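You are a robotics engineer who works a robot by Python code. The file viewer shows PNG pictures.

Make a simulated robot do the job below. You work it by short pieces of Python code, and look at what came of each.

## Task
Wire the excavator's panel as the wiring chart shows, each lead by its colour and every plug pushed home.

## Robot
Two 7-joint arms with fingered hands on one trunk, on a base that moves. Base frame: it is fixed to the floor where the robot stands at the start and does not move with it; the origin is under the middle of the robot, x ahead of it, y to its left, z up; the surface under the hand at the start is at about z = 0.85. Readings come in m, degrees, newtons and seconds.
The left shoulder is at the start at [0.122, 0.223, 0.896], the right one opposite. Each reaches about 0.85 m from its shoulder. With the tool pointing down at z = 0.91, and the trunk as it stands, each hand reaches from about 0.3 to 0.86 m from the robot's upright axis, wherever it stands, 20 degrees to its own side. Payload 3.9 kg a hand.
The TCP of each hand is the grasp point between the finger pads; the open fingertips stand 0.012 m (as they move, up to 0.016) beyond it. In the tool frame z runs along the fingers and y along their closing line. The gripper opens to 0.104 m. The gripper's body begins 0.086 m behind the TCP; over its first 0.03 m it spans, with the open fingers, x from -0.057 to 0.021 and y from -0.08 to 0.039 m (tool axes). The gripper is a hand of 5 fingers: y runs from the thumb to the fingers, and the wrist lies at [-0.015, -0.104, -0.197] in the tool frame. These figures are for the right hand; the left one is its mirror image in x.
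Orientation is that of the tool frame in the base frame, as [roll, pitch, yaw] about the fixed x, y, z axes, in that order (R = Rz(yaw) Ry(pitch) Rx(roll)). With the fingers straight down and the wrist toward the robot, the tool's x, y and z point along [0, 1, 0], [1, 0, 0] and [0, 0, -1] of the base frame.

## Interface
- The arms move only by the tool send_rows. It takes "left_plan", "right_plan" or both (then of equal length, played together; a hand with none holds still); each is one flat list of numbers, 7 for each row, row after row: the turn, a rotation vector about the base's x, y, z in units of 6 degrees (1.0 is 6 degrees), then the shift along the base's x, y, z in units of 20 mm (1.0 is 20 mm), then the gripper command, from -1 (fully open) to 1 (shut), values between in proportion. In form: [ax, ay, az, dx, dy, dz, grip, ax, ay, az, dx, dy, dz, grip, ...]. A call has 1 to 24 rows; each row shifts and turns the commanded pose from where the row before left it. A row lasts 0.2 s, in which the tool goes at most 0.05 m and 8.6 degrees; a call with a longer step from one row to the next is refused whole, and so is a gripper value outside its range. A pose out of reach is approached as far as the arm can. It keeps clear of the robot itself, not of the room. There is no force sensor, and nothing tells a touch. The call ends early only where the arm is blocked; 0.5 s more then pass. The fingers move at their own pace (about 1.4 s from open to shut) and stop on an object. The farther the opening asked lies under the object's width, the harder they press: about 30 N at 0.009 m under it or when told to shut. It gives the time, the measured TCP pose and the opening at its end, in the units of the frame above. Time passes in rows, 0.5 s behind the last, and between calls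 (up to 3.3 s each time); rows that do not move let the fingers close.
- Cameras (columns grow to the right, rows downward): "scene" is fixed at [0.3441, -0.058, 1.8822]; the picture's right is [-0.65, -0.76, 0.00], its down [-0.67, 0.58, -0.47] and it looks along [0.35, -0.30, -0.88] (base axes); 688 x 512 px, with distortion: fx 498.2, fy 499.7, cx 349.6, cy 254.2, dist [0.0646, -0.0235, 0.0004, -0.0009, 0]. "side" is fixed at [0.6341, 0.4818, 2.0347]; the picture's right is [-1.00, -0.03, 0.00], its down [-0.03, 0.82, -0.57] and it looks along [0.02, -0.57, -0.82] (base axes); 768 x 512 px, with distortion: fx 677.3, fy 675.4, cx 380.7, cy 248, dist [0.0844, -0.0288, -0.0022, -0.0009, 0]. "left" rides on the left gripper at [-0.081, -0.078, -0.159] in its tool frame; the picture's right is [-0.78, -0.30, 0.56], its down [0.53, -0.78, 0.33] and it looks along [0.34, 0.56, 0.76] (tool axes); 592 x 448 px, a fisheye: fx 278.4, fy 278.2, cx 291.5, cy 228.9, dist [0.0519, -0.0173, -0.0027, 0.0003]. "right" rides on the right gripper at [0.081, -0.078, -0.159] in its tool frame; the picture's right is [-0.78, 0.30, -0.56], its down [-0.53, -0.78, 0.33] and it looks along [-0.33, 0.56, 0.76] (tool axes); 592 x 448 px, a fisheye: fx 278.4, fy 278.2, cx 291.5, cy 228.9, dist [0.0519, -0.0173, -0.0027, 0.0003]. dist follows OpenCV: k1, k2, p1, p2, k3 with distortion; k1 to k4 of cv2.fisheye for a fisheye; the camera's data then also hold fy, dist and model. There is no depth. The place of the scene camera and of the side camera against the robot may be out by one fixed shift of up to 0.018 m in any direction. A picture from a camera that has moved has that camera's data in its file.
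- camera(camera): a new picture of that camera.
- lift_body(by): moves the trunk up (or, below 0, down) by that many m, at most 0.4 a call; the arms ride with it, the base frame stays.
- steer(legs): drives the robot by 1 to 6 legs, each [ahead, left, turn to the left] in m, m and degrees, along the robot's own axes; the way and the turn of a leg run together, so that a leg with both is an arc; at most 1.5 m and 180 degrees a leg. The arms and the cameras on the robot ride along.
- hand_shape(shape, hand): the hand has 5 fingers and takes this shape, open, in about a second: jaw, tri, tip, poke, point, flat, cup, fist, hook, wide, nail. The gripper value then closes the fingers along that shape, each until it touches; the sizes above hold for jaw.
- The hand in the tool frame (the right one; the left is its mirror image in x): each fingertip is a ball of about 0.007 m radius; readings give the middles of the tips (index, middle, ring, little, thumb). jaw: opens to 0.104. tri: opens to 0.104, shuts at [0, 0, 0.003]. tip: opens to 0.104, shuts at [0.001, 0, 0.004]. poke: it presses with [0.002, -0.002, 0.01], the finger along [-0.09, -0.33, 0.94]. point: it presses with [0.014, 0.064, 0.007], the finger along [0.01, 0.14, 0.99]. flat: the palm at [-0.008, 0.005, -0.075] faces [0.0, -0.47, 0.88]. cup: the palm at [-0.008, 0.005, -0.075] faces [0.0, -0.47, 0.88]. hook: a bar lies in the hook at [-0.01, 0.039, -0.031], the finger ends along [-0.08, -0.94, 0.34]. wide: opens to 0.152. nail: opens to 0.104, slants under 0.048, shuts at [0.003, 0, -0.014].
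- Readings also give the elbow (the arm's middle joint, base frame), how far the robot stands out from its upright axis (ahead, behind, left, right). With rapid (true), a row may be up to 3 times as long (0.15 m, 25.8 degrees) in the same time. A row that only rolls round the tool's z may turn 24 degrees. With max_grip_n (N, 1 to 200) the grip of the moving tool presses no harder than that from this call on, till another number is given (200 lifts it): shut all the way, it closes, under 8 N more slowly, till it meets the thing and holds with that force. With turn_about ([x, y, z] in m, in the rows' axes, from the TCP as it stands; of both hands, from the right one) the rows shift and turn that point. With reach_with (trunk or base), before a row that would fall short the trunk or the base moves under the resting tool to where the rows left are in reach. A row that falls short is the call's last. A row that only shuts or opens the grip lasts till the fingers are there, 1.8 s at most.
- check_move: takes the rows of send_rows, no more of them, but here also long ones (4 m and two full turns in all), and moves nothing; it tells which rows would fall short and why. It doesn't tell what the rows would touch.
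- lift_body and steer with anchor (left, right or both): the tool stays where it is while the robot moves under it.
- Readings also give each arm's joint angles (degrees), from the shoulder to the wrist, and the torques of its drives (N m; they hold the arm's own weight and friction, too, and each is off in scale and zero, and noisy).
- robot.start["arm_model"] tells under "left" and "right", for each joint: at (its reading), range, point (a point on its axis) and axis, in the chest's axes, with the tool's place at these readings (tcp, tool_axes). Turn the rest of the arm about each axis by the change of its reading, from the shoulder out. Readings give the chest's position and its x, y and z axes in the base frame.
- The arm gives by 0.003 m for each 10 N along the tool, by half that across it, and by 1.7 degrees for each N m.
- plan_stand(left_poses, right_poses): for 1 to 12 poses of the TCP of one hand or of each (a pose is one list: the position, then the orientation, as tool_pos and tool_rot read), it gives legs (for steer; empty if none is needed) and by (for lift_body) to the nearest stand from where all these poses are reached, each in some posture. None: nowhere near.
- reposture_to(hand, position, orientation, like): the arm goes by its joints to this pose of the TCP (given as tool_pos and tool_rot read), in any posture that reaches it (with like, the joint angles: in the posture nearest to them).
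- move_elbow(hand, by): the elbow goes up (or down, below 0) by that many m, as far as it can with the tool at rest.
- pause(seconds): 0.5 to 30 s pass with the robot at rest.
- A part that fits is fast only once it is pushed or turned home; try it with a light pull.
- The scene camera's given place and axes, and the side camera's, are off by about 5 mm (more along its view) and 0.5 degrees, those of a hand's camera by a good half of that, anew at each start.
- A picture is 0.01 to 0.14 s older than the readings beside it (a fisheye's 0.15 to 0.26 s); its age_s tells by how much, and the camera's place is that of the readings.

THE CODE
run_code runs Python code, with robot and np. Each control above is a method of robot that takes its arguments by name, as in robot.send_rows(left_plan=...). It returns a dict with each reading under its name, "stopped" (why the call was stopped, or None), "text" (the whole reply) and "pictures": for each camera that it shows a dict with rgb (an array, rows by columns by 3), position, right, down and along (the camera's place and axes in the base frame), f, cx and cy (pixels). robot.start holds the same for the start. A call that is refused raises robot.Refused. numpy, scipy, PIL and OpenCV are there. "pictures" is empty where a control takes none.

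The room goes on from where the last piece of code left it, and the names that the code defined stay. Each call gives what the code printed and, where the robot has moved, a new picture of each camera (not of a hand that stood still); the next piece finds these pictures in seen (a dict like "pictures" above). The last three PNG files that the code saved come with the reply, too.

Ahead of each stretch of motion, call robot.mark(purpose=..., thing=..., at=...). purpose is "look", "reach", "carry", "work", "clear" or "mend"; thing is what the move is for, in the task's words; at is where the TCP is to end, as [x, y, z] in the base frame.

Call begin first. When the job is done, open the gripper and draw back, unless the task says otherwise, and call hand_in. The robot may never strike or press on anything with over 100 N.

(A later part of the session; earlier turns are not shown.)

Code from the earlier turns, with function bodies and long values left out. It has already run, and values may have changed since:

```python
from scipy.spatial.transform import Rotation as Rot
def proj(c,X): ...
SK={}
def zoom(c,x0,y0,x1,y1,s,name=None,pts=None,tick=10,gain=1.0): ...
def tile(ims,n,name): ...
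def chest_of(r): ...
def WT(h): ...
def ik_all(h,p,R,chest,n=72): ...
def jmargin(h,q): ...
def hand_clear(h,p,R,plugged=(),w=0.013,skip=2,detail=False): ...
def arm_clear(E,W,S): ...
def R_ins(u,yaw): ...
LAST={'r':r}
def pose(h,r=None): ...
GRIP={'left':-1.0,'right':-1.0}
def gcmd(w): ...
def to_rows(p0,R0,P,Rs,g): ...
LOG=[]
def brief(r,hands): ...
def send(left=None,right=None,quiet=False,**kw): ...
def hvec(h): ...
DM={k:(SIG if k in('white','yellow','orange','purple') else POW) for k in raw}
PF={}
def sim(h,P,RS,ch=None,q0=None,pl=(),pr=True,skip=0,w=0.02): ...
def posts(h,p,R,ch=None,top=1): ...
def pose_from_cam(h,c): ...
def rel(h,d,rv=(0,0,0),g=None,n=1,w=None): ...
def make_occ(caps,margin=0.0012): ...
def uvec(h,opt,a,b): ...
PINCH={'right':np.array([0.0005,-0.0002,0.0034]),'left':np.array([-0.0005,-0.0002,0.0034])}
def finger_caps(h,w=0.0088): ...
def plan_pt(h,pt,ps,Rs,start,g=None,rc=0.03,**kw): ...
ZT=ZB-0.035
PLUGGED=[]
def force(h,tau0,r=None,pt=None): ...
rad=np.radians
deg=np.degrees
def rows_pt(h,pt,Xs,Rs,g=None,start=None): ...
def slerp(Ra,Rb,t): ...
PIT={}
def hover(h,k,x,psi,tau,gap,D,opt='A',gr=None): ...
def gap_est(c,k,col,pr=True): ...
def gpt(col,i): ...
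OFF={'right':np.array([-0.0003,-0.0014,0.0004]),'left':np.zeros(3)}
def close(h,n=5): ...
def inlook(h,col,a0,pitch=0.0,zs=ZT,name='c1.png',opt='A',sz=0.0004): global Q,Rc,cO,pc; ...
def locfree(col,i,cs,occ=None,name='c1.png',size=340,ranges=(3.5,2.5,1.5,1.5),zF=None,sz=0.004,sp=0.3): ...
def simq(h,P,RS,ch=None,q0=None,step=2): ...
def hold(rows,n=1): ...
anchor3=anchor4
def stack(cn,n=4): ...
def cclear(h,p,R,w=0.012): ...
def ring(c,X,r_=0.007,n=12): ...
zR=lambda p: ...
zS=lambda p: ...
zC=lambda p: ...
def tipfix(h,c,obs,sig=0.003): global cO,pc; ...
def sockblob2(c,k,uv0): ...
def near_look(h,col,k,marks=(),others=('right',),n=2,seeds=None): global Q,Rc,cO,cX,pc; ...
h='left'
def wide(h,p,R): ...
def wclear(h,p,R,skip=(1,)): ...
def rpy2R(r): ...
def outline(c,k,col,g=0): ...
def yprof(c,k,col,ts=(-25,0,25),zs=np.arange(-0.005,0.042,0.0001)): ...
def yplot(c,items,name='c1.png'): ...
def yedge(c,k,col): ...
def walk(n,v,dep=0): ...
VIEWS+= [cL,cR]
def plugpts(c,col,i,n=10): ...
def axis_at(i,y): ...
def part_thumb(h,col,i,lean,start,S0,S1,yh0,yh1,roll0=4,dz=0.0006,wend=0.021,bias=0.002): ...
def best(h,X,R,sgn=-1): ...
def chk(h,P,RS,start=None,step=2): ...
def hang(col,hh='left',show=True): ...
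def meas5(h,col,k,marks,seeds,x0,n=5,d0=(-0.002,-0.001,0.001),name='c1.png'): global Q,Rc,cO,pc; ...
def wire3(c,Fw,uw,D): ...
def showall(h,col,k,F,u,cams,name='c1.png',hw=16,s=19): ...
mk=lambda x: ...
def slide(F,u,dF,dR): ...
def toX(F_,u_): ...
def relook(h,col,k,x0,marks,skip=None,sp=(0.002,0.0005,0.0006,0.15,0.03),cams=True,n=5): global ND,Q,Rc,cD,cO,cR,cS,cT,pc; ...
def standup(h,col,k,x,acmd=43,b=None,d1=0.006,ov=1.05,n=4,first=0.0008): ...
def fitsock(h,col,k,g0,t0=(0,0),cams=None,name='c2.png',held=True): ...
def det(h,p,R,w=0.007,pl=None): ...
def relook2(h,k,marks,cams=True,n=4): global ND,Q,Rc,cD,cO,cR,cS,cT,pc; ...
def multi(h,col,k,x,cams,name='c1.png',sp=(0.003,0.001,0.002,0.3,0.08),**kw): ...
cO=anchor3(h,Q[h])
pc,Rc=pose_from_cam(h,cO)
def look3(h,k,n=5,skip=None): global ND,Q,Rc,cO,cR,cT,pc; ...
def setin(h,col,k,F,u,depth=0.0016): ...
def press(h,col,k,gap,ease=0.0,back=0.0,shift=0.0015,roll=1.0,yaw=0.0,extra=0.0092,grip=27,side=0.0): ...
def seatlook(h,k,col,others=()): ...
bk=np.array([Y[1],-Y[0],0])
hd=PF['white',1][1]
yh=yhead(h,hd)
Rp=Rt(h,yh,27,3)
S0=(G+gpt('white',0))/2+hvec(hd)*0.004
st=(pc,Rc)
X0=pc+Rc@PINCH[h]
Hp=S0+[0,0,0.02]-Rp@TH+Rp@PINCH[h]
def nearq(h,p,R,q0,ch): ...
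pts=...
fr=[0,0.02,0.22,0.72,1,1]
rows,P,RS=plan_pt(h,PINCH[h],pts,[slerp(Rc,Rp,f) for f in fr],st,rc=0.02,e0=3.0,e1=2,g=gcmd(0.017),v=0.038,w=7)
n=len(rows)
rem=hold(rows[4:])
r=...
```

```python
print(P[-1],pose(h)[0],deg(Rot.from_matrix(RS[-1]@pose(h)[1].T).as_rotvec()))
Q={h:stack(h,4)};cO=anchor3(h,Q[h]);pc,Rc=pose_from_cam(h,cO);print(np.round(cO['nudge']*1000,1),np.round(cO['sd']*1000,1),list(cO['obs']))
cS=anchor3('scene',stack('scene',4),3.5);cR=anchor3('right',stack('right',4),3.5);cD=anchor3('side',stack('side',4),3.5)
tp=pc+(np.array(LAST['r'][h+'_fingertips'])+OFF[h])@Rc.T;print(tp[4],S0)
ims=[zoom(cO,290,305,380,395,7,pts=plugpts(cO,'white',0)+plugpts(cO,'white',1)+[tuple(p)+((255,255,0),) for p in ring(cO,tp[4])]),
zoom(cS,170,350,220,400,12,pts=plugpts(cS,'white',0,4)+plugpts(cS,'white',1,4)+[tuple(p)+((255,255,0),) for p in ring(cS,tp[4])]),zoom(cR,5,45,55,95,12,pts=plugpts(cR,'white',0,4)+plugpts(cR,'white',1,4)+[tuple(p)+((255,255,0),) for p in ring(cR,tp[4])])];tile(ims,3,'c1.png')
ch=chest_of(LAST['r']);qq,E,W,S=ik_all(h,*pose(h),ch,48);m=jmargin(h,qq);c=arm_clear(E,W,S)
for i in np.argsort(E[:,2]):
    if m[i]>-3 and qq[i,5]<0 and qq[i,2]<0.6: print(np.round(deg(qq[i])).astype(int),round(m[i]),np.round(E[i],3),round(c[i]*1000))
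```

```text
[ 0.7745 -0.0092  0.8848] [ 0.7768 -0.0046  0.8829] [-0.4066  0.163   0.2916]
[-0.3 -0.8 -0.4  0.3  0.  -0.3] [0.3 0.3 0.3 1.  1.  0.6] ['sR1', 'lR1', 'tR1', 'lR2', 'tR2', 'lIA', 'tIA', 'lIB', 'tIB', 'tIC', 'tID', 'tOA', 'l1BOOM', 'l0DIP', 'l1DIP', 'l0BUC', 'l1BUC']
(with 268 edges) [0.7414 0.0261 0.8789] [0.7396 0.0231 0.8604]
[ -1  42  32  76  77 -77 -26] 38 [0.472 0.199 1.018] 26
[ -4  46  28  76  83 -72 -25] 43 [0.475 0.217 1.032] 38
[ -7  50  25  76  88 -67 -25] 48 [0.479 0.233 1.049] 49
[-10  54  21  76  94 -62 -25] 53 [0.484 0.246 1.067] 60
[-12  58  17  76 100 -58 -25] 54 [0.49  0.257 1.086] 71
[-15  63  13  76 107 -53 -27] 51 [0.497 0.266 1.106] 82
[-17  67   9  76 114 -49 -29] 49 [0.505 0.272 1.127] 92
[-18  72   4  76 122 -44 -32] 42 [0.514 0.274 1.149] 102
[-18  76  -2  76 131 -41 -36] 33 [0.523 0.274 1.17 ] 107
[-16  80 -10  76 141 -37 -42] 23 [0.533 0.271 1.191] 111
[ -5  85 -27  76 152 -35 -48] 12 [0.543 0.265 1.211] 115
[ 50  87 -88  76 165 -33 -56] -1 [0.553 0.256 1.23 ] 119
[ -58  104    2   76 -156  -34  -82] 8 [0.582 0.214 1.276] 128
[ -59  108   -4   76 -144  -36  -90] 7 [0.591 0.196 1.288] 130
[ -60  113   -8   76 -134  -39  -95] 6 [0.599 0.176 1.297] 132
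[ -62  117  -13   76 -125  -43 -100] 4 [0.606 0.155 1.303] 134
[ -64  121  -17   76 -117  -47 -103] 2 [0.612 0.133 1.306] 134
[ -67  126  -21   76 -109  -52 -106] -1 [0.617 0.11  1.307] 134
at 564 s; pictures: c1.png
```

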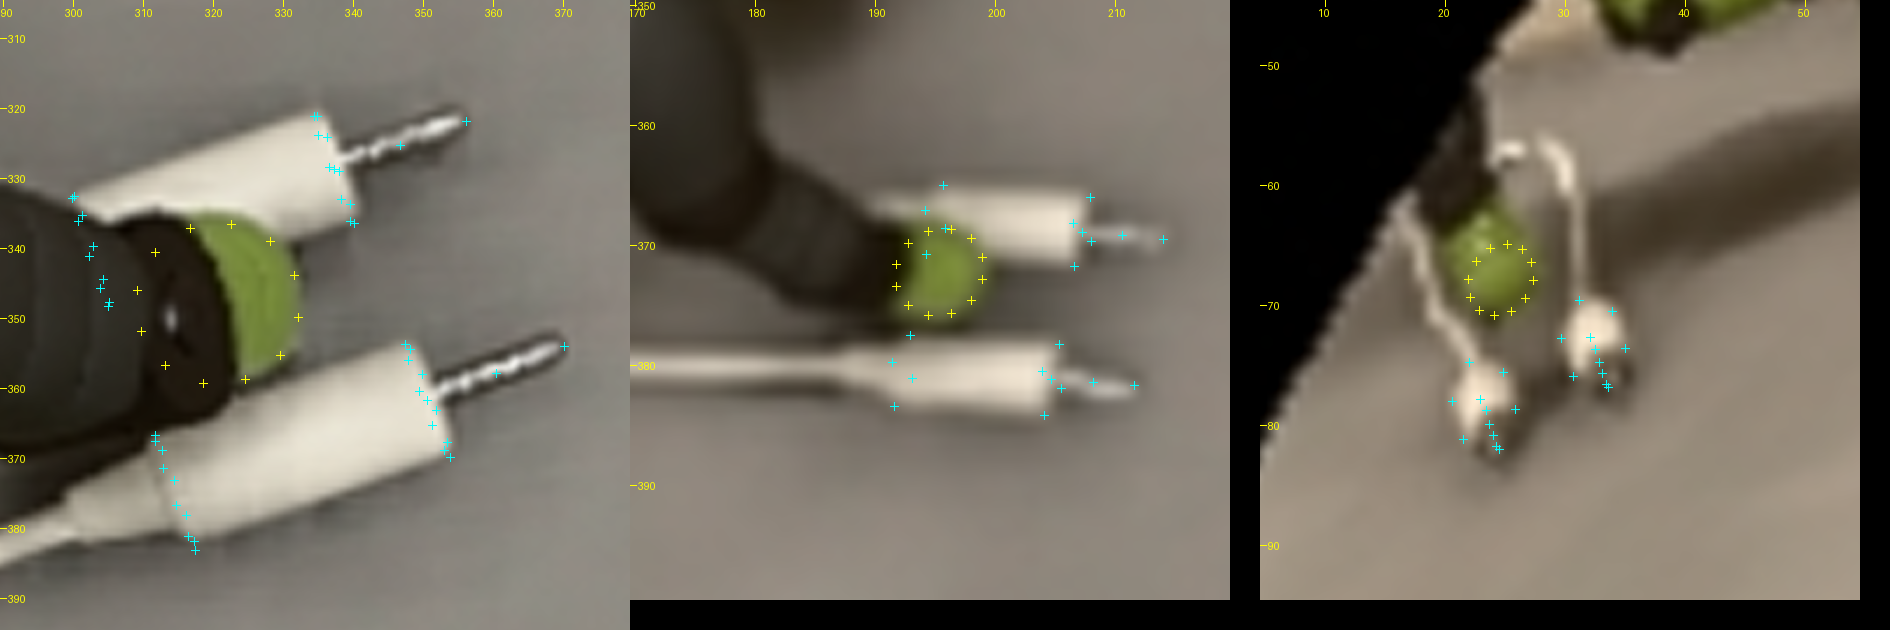

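```python
robot.mark(purpose='reach',thing='white plug',at=list(map(float,pose(h)[0])))
r=robot.move_elbow(hand='left',by=-0.06);LAST['r']=r;brief(r,['left'])
Q={h:stack(h,4)};cO=anchor3(h,Q[h]);pc,Rc=pose_from_cam(h,cO);print(np.round(cO['nudge']*1000,1))
tp=pc+(np.array(LAST['r'][h+'_fingertips'])+OFF[h])@Rc.T;print(tp[4],S0)
zoom(cO,290,305,380,395,7,'c1.png',pts=plugpts(cO,'white',0)+plugpts(cO,'white',1)+[tuple(p)+((255,255,0),) for p in ring(cO,tp[4])])
```

```text
t 566.9 stopped: None chest [0.1131, -0.0789, 1.2549] base [0.1312, -0.1003, -45.7]
left [0.7763, -0.0057, 0.8833] [177.2, 26.6, 44.1] open 0.0759 
   q [-18.4, 77.0, -3.6, 76.0, 133.3, -39.3, -37.5] elbow [0.5266, 0.2724, 1.1775] 
   tips [-0.0001, 0.0459, 0.004] [-0.0003, -0.0472, 0.0031] tau [5.85, 15.79, 6.06, 1.6, 0.68, 0.24, 0.07]
[-0.3 -0.5  0.3  0.1 -0.2 -0.2]
[0.7413 0.0266 0.8801] [0.7396 0.0231 0.8604]
at 567 s; pictures: scene, side, c1.png
```

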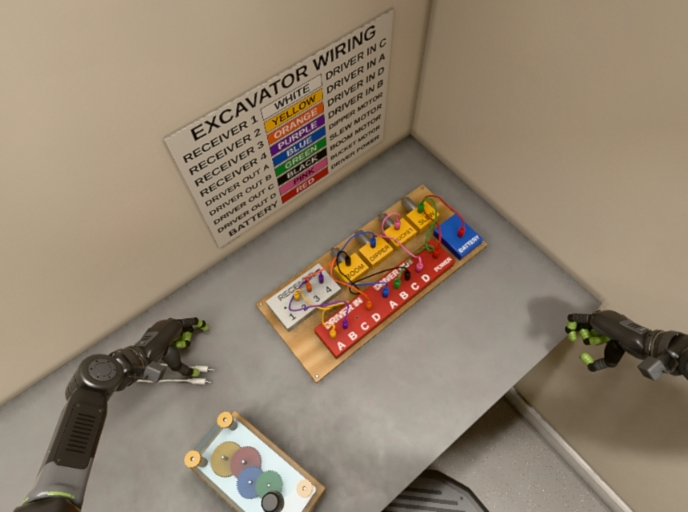

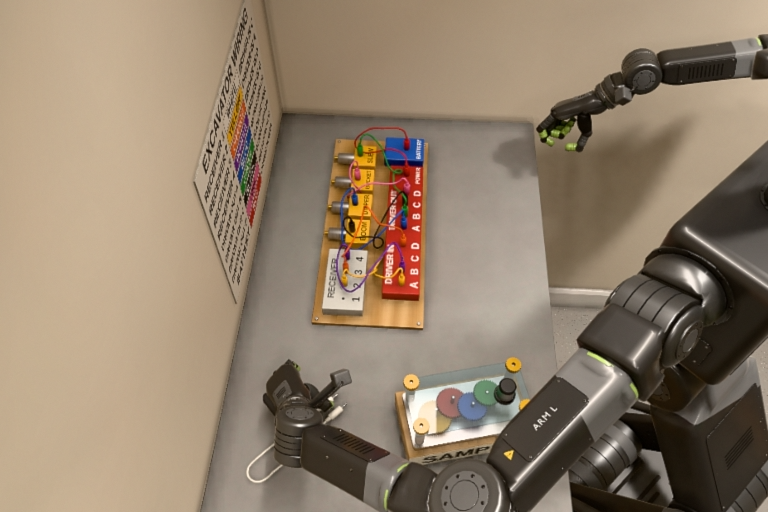

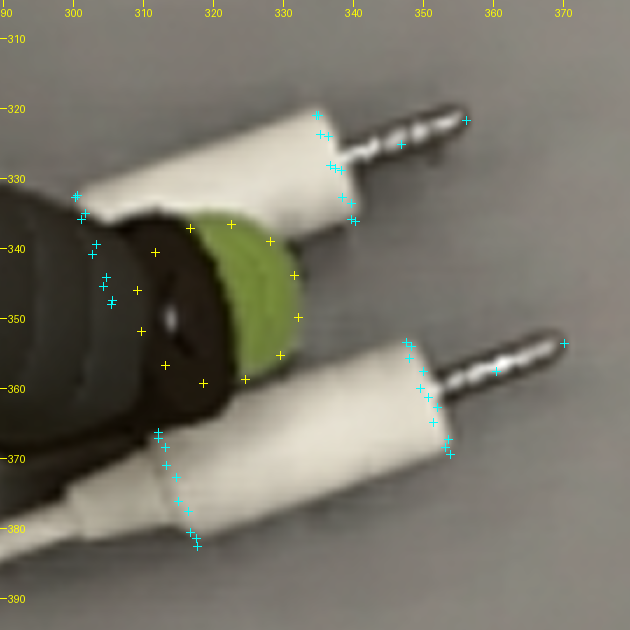

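```python
for i in(0,1): PF['white',i][0][:2]+=np.array([0.0002,-0.0005])
G=gpt('white',1);yv=hvec(rad(yh));S0=(G+gpt('white',0))/2+hvec(hd)*0.002-yv*0.0003;S0[2]=ZT+0.0095;S1=S0-yv*(0.041+(S0-G)@yv);S1[2]=ZT+0.0092;print(S0,S1)
rows,P,RS=part_thumb(h,'white',1,27,(pc,Rc),S0,S1,yh,yh,roll0=3,dz=0.0003,bias=0.0012)
sim(h,P,RS,pl=PLUGGED);r=robot.check_move(left_plan=[float(v) for v in rows.ravel()]);print(r['text'][:100])
robot.mark(purpose='reach',thing='white plug',at=list(map(float,P[-1])))
r=send(left=rows);
Q={h:stack(h,4)};cO=anchor3(h,Q[h]);pc,Rc=pose_from_cam(h,cO);print(np.round(cO['nudge']*1000,1))
cS=anchor3('scene',stack('scene',4),3.5);cR=anchor3('right',stack('right',4),3.5)
caps=[(pc+Rc@a_,pc+Rc@b_,r_) for a_,b_,r_ in finger_caps(h,0.0235)]
ims=locfree('white',1,[cO,cS],occ=make_occ(caps,0.001),zF=ZT+0.0059,sz=0.001,sp=0.05,size=500,name=None)
tp=pc+(np.array(LAST['r'][h+'_fingertips'])+OFF[h])@Rc.T
m=np.round(proj(cR,pc+Rc@PINCH[h])[0]).astype(int);ims.append(zoom(cR,m[0]-25,m[1]-25,m[0]+25,m[1]+25,10,pts=ring(cR,tp[0])+ring(cR,tp[4]),gain=1.5));tile(ims,3,'c1.png')
G=gpt('white',1);print(G,pc+Rc@PINCH[h],Rc.T@(G-pc),tp[0],tp[4])
```

```text
[0.7411 0.0242 0.8606] [0.7215 0.0444 0.8603]
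left 11 rows; joint margin [32 31 31 27 26 28 29 30 33 36 36] 
 arm [102  99  97  96  96  97  97  96  90  85  84] 
 hand [31 25 21 21 21 21 21 18  9  2 -1] 
 q end [-21.  72.  -1.  75. 128. -41. -39.]
every row is in reach
left fingertips at the last pose, as now bent (base frame): [[0.782, -0.022, 0
t 569.6 stopped: None chest [0.112, -0.079, 1.2549] base [0.1312, -0.1003, -45.7]
left [0.7509, 0.0112, 0.8441] [179.9, 27.0, 44.3] open 0.0243 
   q [-20.4, 73.2, -3.9, 74.8, 131.8, -40.2, -40.4] elbow [0.513, 0.277, 1.159] 
   tips [-0.0022, 0.0174, -0.0133] [-0.0033, -0.0203, -0.0146] tau [3.23, 13.78, 4.98, 1.83, 0.26, 0.16, 0.0]
[-0.3 -0.1  0.9 -2.7 -1.3 -1.3]
(with 272 edges) white 1 [0.7405 0.0056 0.8572] [-130.2   -8.4] moved [0.2 0.2 0.2] [37, 39] rms 0.69 pin over table 2.6
[0.7507 0.0177 0.8595] [0.753  0.0146 0.8588] [-0.0023 -0.0054 -0.015 ] [0.7656 0.0013 0.8577] [0.739  0.028  0.8591]
at 570 s; pictures: scene, left, side, c1.png
```

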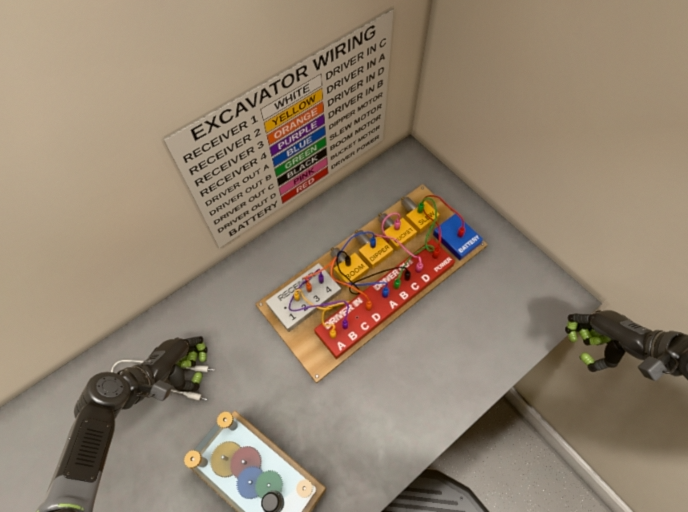

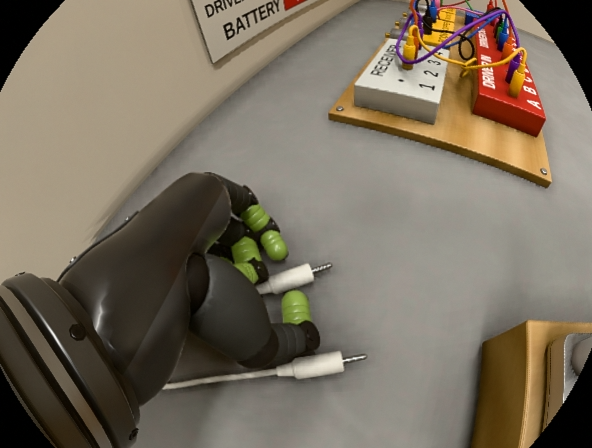

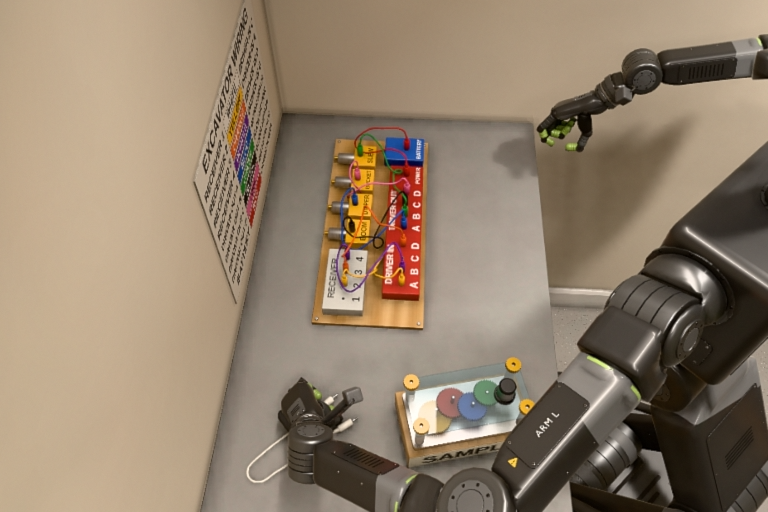

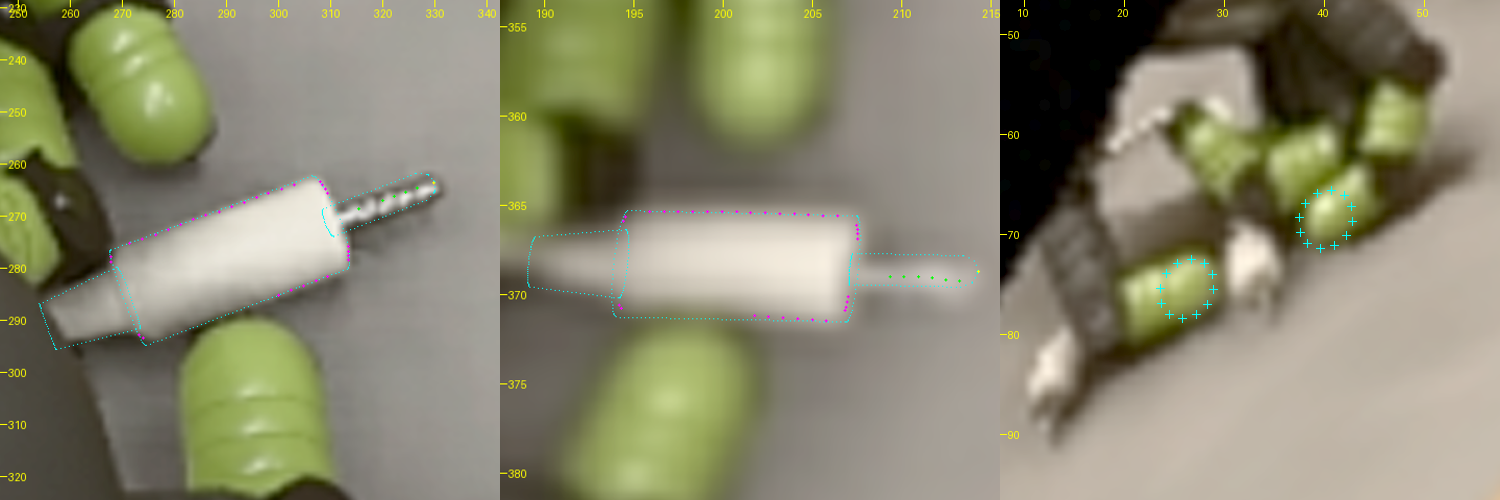

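```python
PIT['white',1]=0;PF['white',1]=(np.array([0.7403,0.0055,ZT+0.0059]),hd)
r=send(left=rel(h,-yv*0.0016+[0,0,-0.0006]),quiet=True)
close(h)
x,im=inlook(h,'white',27);XPL=x.copy()
```

```text
closed: opening 0.022 tips [-0.0029, 0.0175, -0.0139] [-0.0026, -0.0176, -0.0156]
in hand [ -1.63  -1.2  -13.39] [27.7  0.6] 37 rms 0.83 pinch z 7.2
at 576 s; pictures: scene, side, c1.png
```

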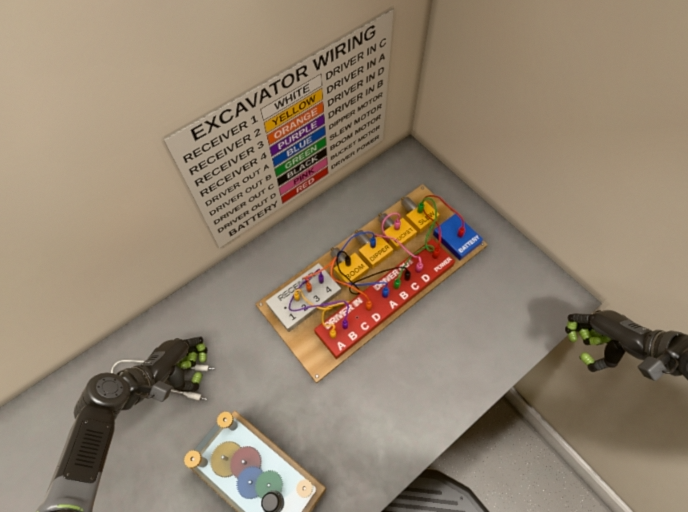

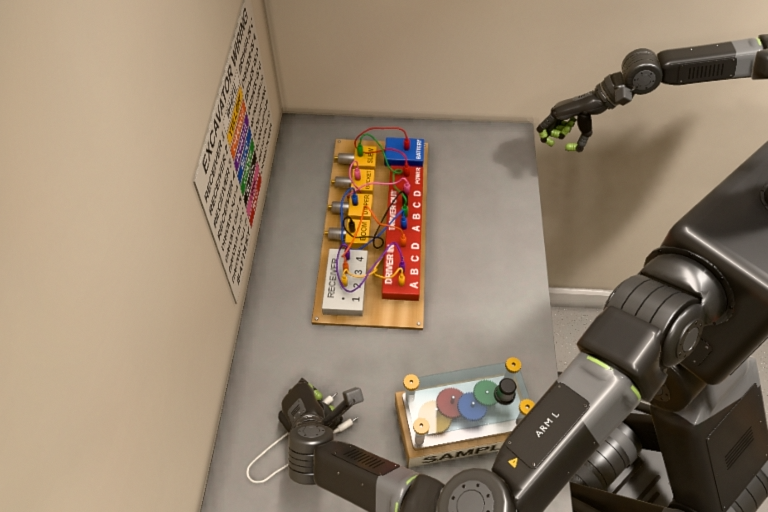

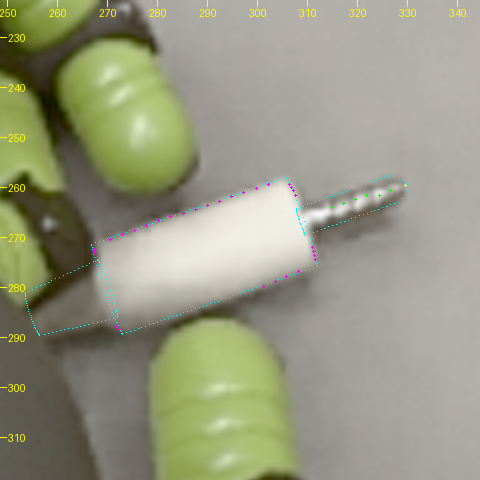

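```python
print(force(h,np.array(LOG[-3][3]['left_joint torques']))[0],LAST['r']['left_joint torques'],LOG[-4][3]['left_joint torques'],pose(h)[0])
r=send(left=np.r_[rel(h,[0,0,0.0013],g=1),rel(h,[0,0,0],g=1,n=1)],quiet=True);print(r['left_opening'],r['left_fingertips'][0],r['left_fingertips'][4],pose(h)[0])
x,im=inlook(h,'white',27);XPL=x.copy()
```

```text
[ 0.7 -1.3 -1.1] [3.06, 14.08, 4.92, 1.59, 0.39, 0.02, -0.02] [6.63, 11.37, 5.82, 0.2, 0.48, -0.08, 0.12] [0.7514 0.0132 0.8432]
0.0216 [-0.0029, 0.0175, -0.0139] [-0.0023, -0.0184, -0.0164] [0.7507 0.0122 0.8449]
in hand [ -1.77  -1.36 -13.24] [27.6 -0.3] 35 rms 0.67 pinch z 7.3
at 576 s; pictures: scene, side, c1.png
```

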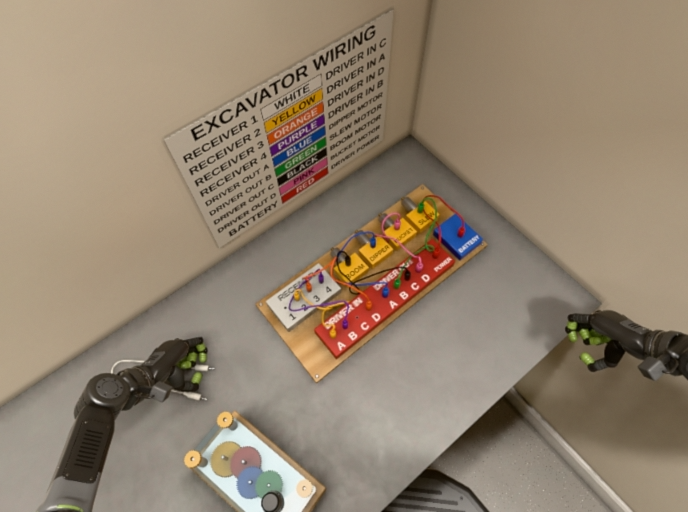

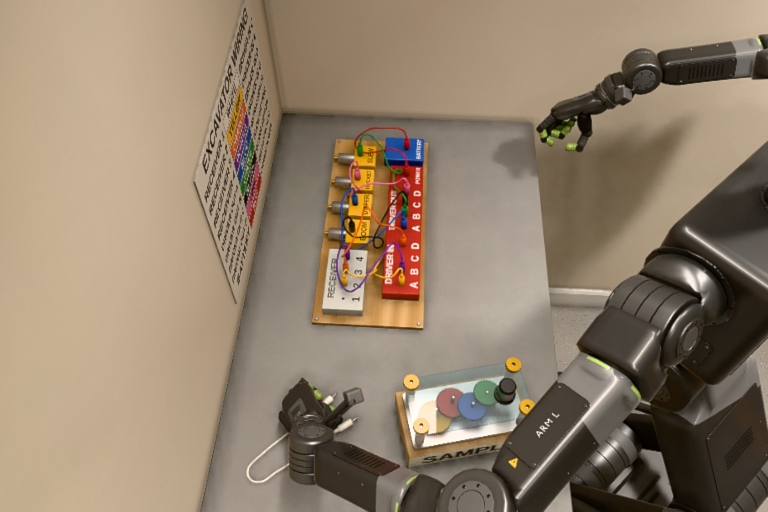

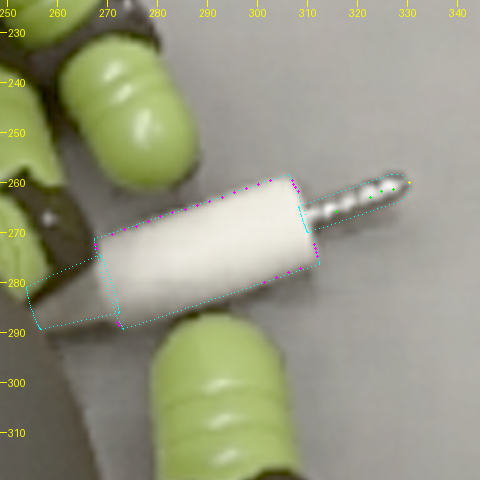

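```python
print(LAST['r']['text'][:1800]);print(LOG[-2][3]['t'],LOG[-3][3]['t'],LOG[-1][3]['t'],LOG[-2][3]['stopped'])
cR=anchor3('right',stack('right',6),3.5);cO=anchor3(h,stack(h,4));pc,Rc=pose_from_cam(h,cO);tp=pc+(np.array(LAST['r'][h+'_fingertips'])+OFF[h])@Rc.T;print(tp,hand_clear(h,pc,Rc,(),0.021,0,True))
tile([zoom(cR,5,45,60,100,14,gain=1.5),zoom(cO,225,195,355,385,5,gain=1.5)],2,'c1.png')
```

```text
t: 576.2
left_tool_pos: [0.7507, 0.0122, 0.8449]
left_tool_rot: [179.9, 27.0, 44.3]
left_opening: 0.0216
left_shape: nail
left_fingertips: [[-0.0029, 0.0175, -0.0139], [0.009, -0.0033, -0.0476], [0.024, -0.0067, -0.0543], [0.0359, -0.0074, -0.0619], [-0.0023, -0.0184, -0.0164]]
left_joint angles: [-21.6, 73.3, -3.1, 75.2, 132.2, -39.9, -40.7]
left_joint torques: [2.87, 14.69, 5.05, 1.67, 0.35, 0.06, 0.03]
left_elbow: [0.5136, 0.277, 1.1581]
right_tool_pos: [0.2866, -0.548, 0.9448]
right_tool_rot: [-179.8, -23.5, 69.5]
right_opening: 0.0234
right_shape: nail
right_fingertips: [[0.0033, 0.019, -0.0141], [-0.0083, -0.0038, -0.0471], [-0.0256, -0.0069, -0.0556], [-0.0366, -0.0083, -0.0625], [0.0029, -0.0181, -0.015]]
right_joint angles: [64.7, 66.4, -83.7, 108.3, 87.0, -35.5, 18.4]
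right_joint torques: [12.77, 3.72, 4.7, 1.71, 0.17, 0.99, -0.06]
right_elbow: [-0.1342, -0.5666, 1.195]
left joints allow a turn about the tool's z of: [60.0, -20.0]
trunk travel left (down, up): [-0.367, 0.024]
robot x, y, heading: [0.1312, -0.1003, -45.7]
stands out: [0.492, 0.32, 0.686, 0.584]
chest position: [0.1125, -0.079, 1.2549]
chest axes: [[0.6963, -0.7178, -0.0024], [0.7178, 0.6963, -0.0006], [0.0021, -0.0013, 1.0]]
575.7 570.3 576.2 None
(with 269 edges) [[0.7646 0.0017 0.8582]
 [0.7686 0.0348 0.8827]
 [0.778  0.0487 0.8818]
 [0.7875 0.059  0.8832]
 [0.7408 0.0286 0.8599]] {'table': (0.5, 1)}
at 576 s; pictures: c1.png
```

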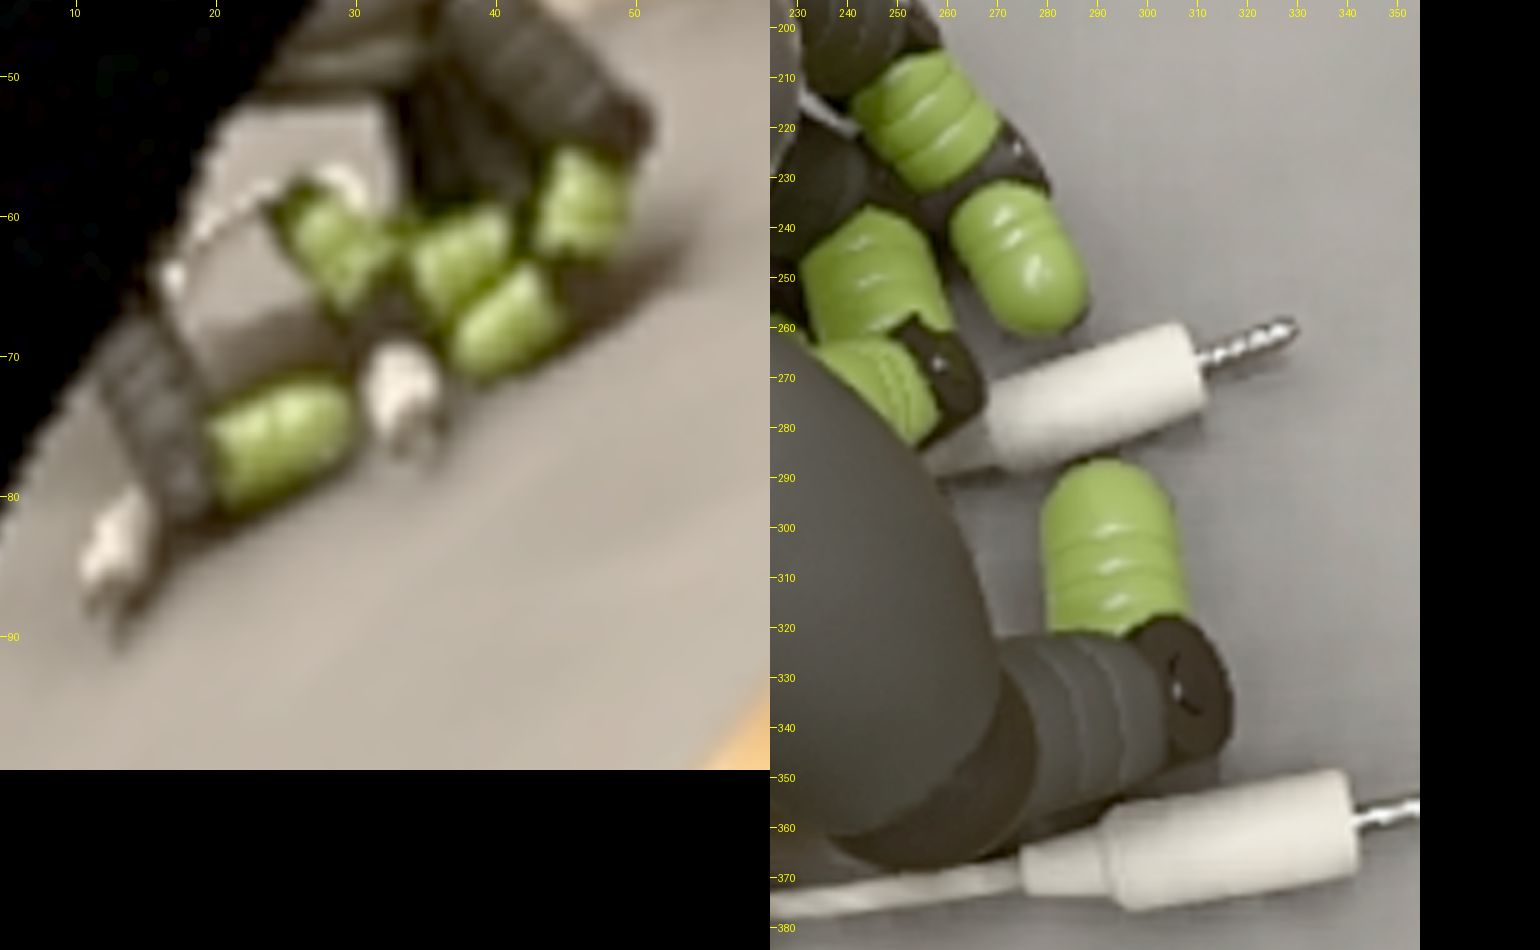

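```python
r=send(left=np.r_[rel(h,[0,0,0.0009],g=1),rel(h,[0,0,0],g=1,n=1)],quiet=True,max_grip_n=7);print(r['t'],r['left_opening'],r['left_fingertips'][0],r['left_fingertips'][4],pose(h)[0])
x,im=inlook(h,'white',27);XPL=x.copy()
```

```text
577.1 0.0214 [-0.001, 0.0178, -0.0132] [-0.0021, -0.0183, -0.015] [0.7504 0.0122 0.8447]
in hand [ -1.42  -0.6  -12.45] [27.6  1.5] 38 rms 0.59 pinch z 8.1
at 577 s; pictures: scene, side, c1.png
```

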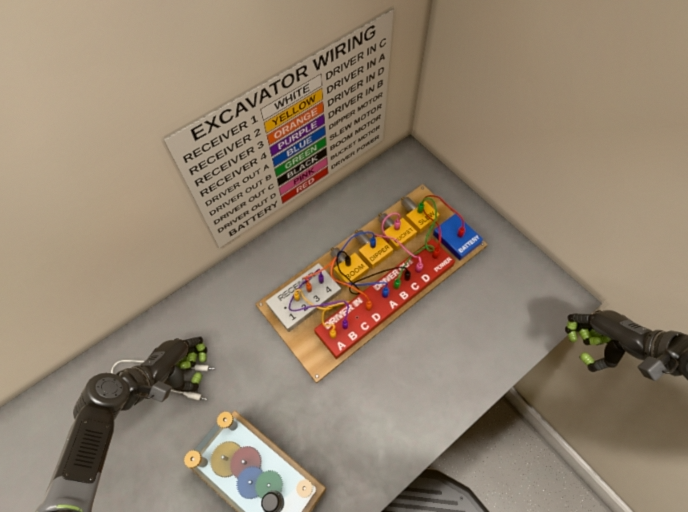

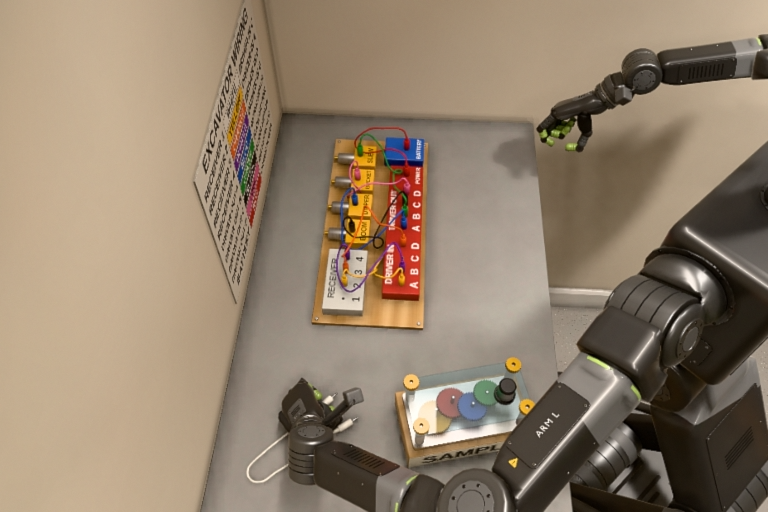

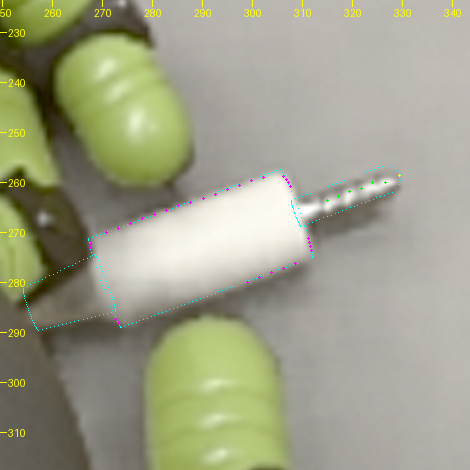

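```python
r=send(left=rel(h,[0,0,0],g=gcmd(0.025)),quiet=True,max_grip_n=5);print(r['t'],r['left_opening'])
close(h);print(LAST['r']['t'])
x,im=inlook(h,'white',27);XPL=x.copy()
```

```text
577.8 0.0251
closed: opening 0.0105 tips [-0.0029, 0.0097, -0.0135] [-0.0018, -0.0154, -0.0151]
578.7
in hand [ -1.49  -0.96 -12.73] [27.7  1.5] 36 rms 0.67 pinch z 7.9
at 579 s; pictures: scene, left, side, c1.png
```

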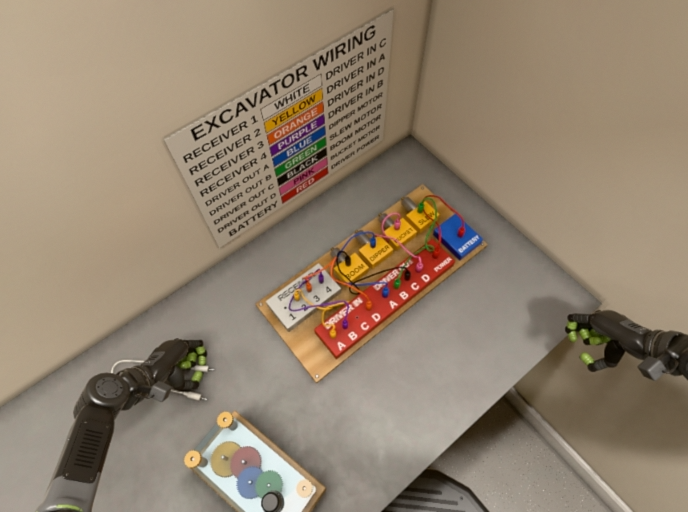

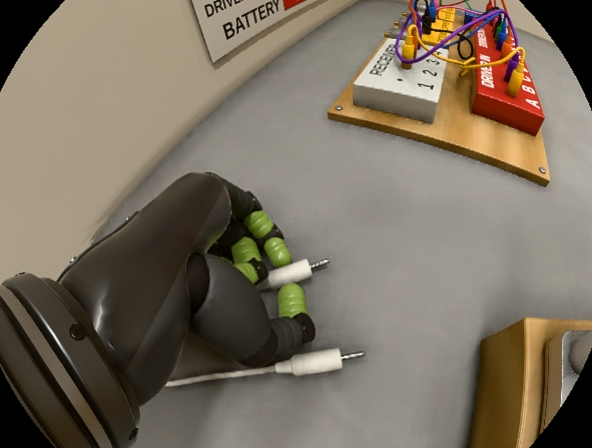

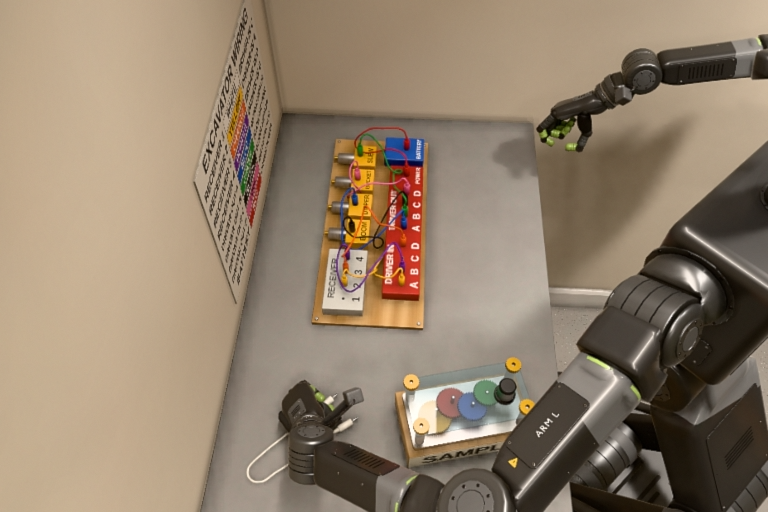

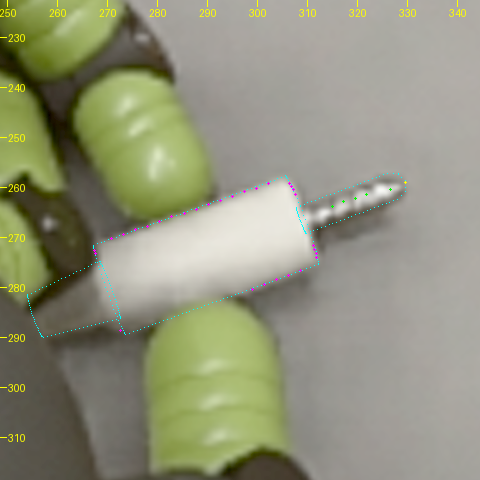

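```python
D=DM['white'];st=(pc,Rc);X0=pc+Rc@PINCH[h];ch=chest_of(LAST['r'])
xq=np.array([-0.0005,-0.0017,-0.0112,rad(21),rad(-3)])
for psi in(-118,-125,-135):
    ph,Rh=hover(h,'R1',xq,psi,39-21,0.006,D);print(psi,ph+Rh@PINCH[h],{k:v for k,v in cclear(h,ph,Rh,0.008).items() if v<20},det(h,ph,Rh),hand_clear(h,ph,Rh,PLUGGED,0.008,0,True));posts(h,ph,Rh)
    R_=R_ins(uvec(h,'A',rad(41),rad(-3)),psi);ps=SK['R1']+[0,0,0.013]-R_@xq[:3];print({k:v for k,v in cclear(h,ps,R_,0.008).items() if v<20},hand_clear(h,ps,R_,PLUGGED,0.008,0,True))
ph,Rh=hover(h,'R1',xq,-125,39-21,0.006,D);Hh=ph+Rh@PINCH[h]
Xs=[X0+[0,0,d] for d in(0.006,0.014,0.026)];r1,P1,R1=rows_pt(h,PINCH[h],Xs,[Rc]*3,g=1,start=st)
pts=[np.array(a) for a in((0.757,-0.03,0.95),(0.755,-0.11,0.985),(0.745,-0.16,0.965))]
r2,P2,R2=plan_pt(h,PINCH[h],pts,[slerp(Rc,Rh,f) for f in(0.25,0.75,1)],(P1[-1],R1[-1]),g=1,v=0.03,w=7,e0=1.0,e1=3,rc=0.04)
q=sim(h,P2,R2,pl=PLUGGED,w=0.01);simq(h,P2,R2);chk(h,list(P1)+list(P2),list(R1)+list(R2),start=st)
print([min(cclear(h,p,R).values()) for p,R in zip(P2,R2)])
```

```text
-118 [ 0.7373 -0.1936  0.921 ] {'purple': 1, 'yellow': 5} {'R2': (4.6, 2)} {'gear': (23.6, 32), 'blocks': (28.0, 1), 'plugs': (3.8, 2)}
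   [  78.   75. -116.   99.  -90.   -8.  108.] margin 31 clear 55 [0.591  0.1944 1.224 ]
   [  78.   75. -116.   99.   90.    8.  -72.] margin 31 clear 55 [0.591  0.1944 1.224 ]
{'purple': -4, 'yellow': 8} {'gear': (14.8, 31), 'blocks': (6.6, 1), 'plugs': (9.7, 2)}
-125 [ 0.7369 -0.1942  0.921 ] {'purple': -4, 'yellow': 8} {'R2': (7.8, 2)} {'gear': (19.8, 32), 'blocks': (28.0, 1), 'plugs': (7.1, 2)}
   [  28.   73.  -53.   95.  131.  -14. -128.] margin 33 clear 45 [0.5634 0.2188 1.1613]
   [  80.   74. -117.   95.   35.   12.  -19.] margin 30 clear 62 [0.5926 0.1916 1.2261]
{'purple': -3, 'yellow': 11} {'gear': (12.2, 32), 'blocks': (6.6, 1), 'plugs': (12.4, 0)}
-135 [ 0.7363 -0.195   0.921 ] {'purple': -5, 'yellow': 10} {'R2': (9.6, 0)} {'blocks': (28.0, 1), 'plugs': (8.6, 0)}
   [  27.   70.  -48.   89.  138.  -29. -140.] margin 26 clear 55 [0.5634 0.2118 1.1495]
   [  71.   74. -105.   89.    0.   24.    9.] margin 42 clear 70 [0.591  0.1914 1.2122]
{'purple': -2, 'yellow': 15} {'gear': (28.9, 32), 'blocks': (6.6, 1), 'plugs': (14.6, 0)}
left 17 rows; joint margin [33 31 29 30 31 32 34 36 39 42 45 44 44 44 44 44 44] 
 arm [100 103 108 112 113 112 112 111 110 108 105  98  89  75  62  58  57] 
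 hand [35 52 68 82 83 77 71 63 56 48 39 30 20 11  8  9 10] 
 q end [  -3.   63.   -2.  100.  101.  -36. -107.]
0 [-32  76   8  81 131 -39 -39] m 33 dq 11
2 [-37  77  18  87 124 -38 -42] m 29 dq 4
4 [-35  77  20  92 118 -36 -48] m 31 dq 4
6 [-32  76  19  95 116 -34 -58] m 34 dq 5
8 [-27  76  15  98 114 -32 -69] m 39 dq 6
10 [-21  75   9  99 113 -31 -81] m 45 dq 6
12 [-11  70   3 100 106 -33 -91] m 44 dq 5
14 [  -5   64    0  100  101  -36 -102] m 44 dq 5
16 [  -3   63   -2  100  101  -36 -107] m 44 dq 1
every row is in reach
left fingertips at the last pose, as now bent (base frame): [[0.739, -0.168, 0.963], [0.732, -0.144, 0.992], [0.737, -0.143, 1.009], [0.74, -0.143, 1.023], [0.752, -0.148, 0.964]]
[181, 168, 157, 145, 137, 130, 123, 116, 110, 103, 95, 87, 76, 64, 53, 46, 44]
at 579 s; pictures: scene, side
```

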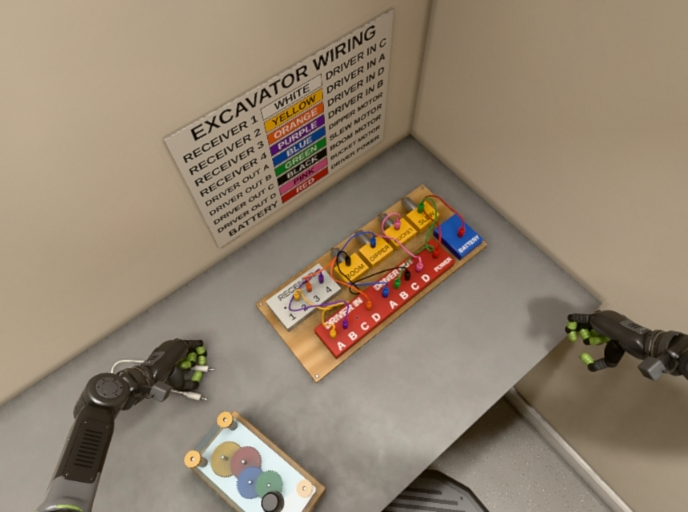

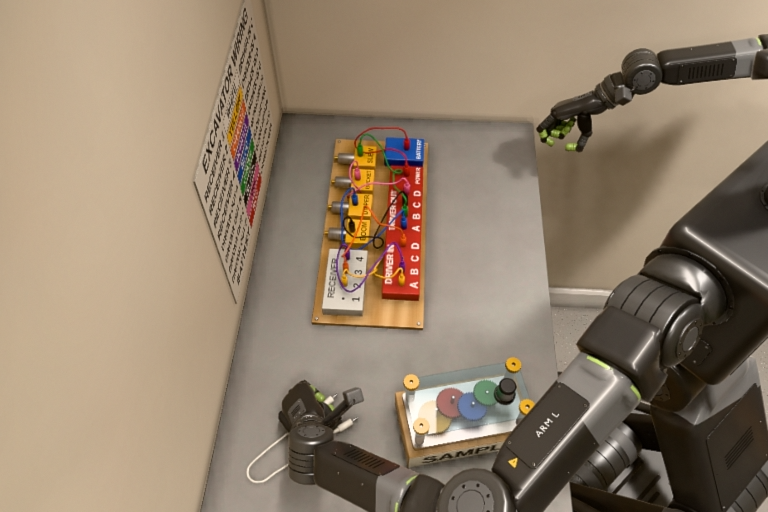

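```python
ph,Rh=hover(h,'R1',xq,-133,39-21,0.006,D);Hh=ph+Rh@PINCH[h]
pts=[np.array(a) for a in((0.765,-0.03,0.95),(0.77,-0.115,0.985),(0.752,-0.168,0.962))]
r2,P2,R2=plan_pt(h,PINCH[h],pts,[slerp(Rc,Rh,f) for f in(0.25,0.75,1)],(P1[-1],R1[-1]),g=1,v=0.03,w=7.5,e0=1.0,e1=3,rc=0.04)
q=sim(h,P2,R2,pl=PLUGGED,w=0.01);hc=min(hand_clear(h,p,R,PLUGGED,0.01,2) for p,R in zip(P2,R2));print(hc)
if hc>0.022:
    robot.mark(purpose='carry',thing='white plug to RECEIVER 1',at=list(map(float,P2[-1])))
    r=send(left=r1,quiet=True);print(r['left_opening'],r['left_fingertips'][0],r['left_fingertips'][4])
    if r['left_opening']>0.0055: r=send(left=r2,max_grip_n=8)
```

```text
left 17 rows; joint margin [32 34 33 35 37 38 38 41 44 47 50 52 52 52 52 52 52] 
 arm [101 105 111 116 118 119 119 116 112 103  94  84  71  58  52  48  47] 
 hand [35 52 68 82 86 81 74 68 62 56 50 45 40 37 38 40 42] 
 q end [   4.   58.   -2.   92.  106.  -49. -119.]
0.03714769276635496
0.0071 [-0.0038, 0.0098, -0.0144] [-0.0025, -0.0124, -0.015]
t 583.7 stopped: None chest [0.1116, -0.0799, 1.2518] base [0.1312, -0.1003, -45.7]
left [0.7597, -0.1769, 0.9549] [175.3, -50.7, -39.2] open 0.0053 
   q [3.8, 62.8, -7.0, 92.8, 111.7, -44.1, -120.4] elbow [0.5324, 0.2273, 1.1028] 
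   tips [-0.0038, 0.0079, -0.0127] [-0.0015, -0.0129, -0.0153] tau [8.13, 12.22, 6.16, 3.77, 0.79, 0.34, 0.12]
at 584 s; pictures: scene, left, side
```

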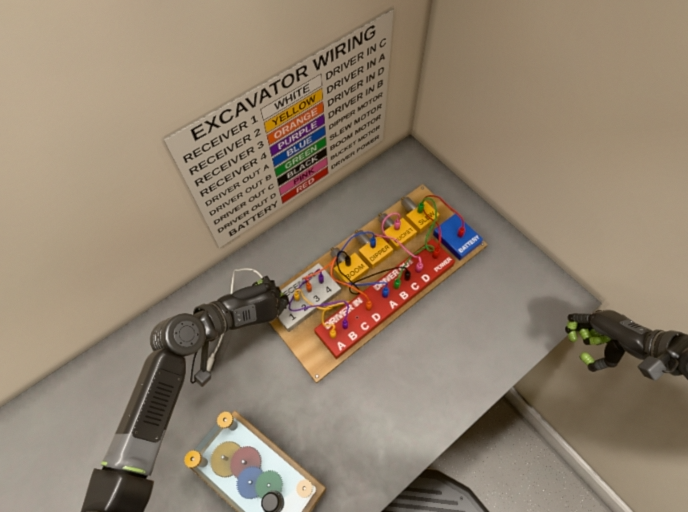

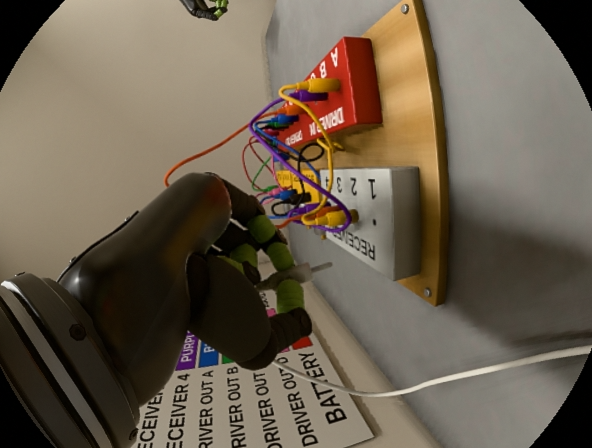

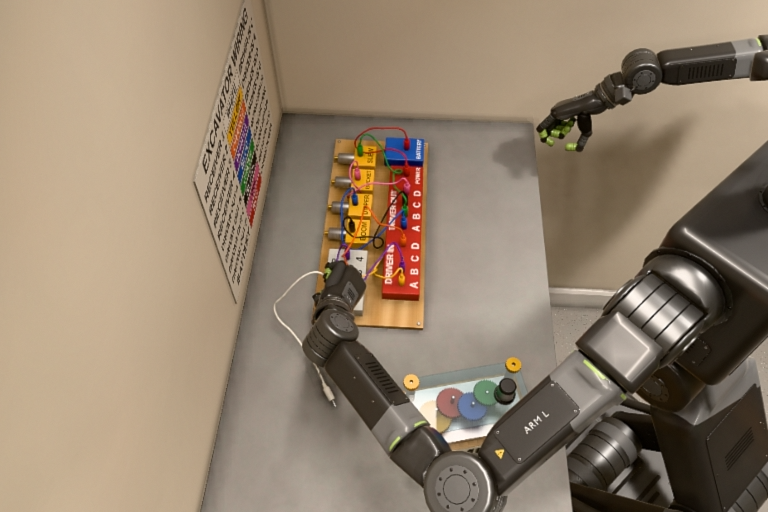

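```python
look3(h,'R1')
print(xq)
x2,F2,u2=multi(h,'white','R1',xq,[cR])
print(x2[:3]*1000,np.degrees(x2[3:]))
from PIL import Image
Image.fromarray(np.clip(cO['rgb'],0,255).astype(np.uint8)).resize((1184,896)).save('c2.png')
Image.fromarray(np.clip(cR['rgb'],0,255).astype(np.uint8)).resize((1184,896)).save('c3.png')
```

```text
[-1.1  0.4 -0.2  0.1  0.1 -0.7] [0.3 0.2 0.2 0.8 0.8 0.9] ['lR1', 'tR1', 'lR2', 'tR2', 'lR3', 'lIA', 'tIA', 'lIB', 'tIB', 'tID', 'tOA', 'tOB', 'tOC', 'tOD', 'l0BUC', 'l1SLEW']
[-0.0005 -0.0017 -0.0112  0.3665 -0.0524]
pinch [ -0.57  -2.25 -11.13] a,b [15.9 -5.4] tip [-29.29  -5.08  -2.93] [36, 20] rms 0.76
tip-socket mm [13.51 31.38 47.45] axis [-0.257  0.3   -0.918]
[ -0.5744  -2.2544 -11.1344] [15.9409 -5.3993]
at 584 s; pictures: c1.png, c2.png, c3.png
```

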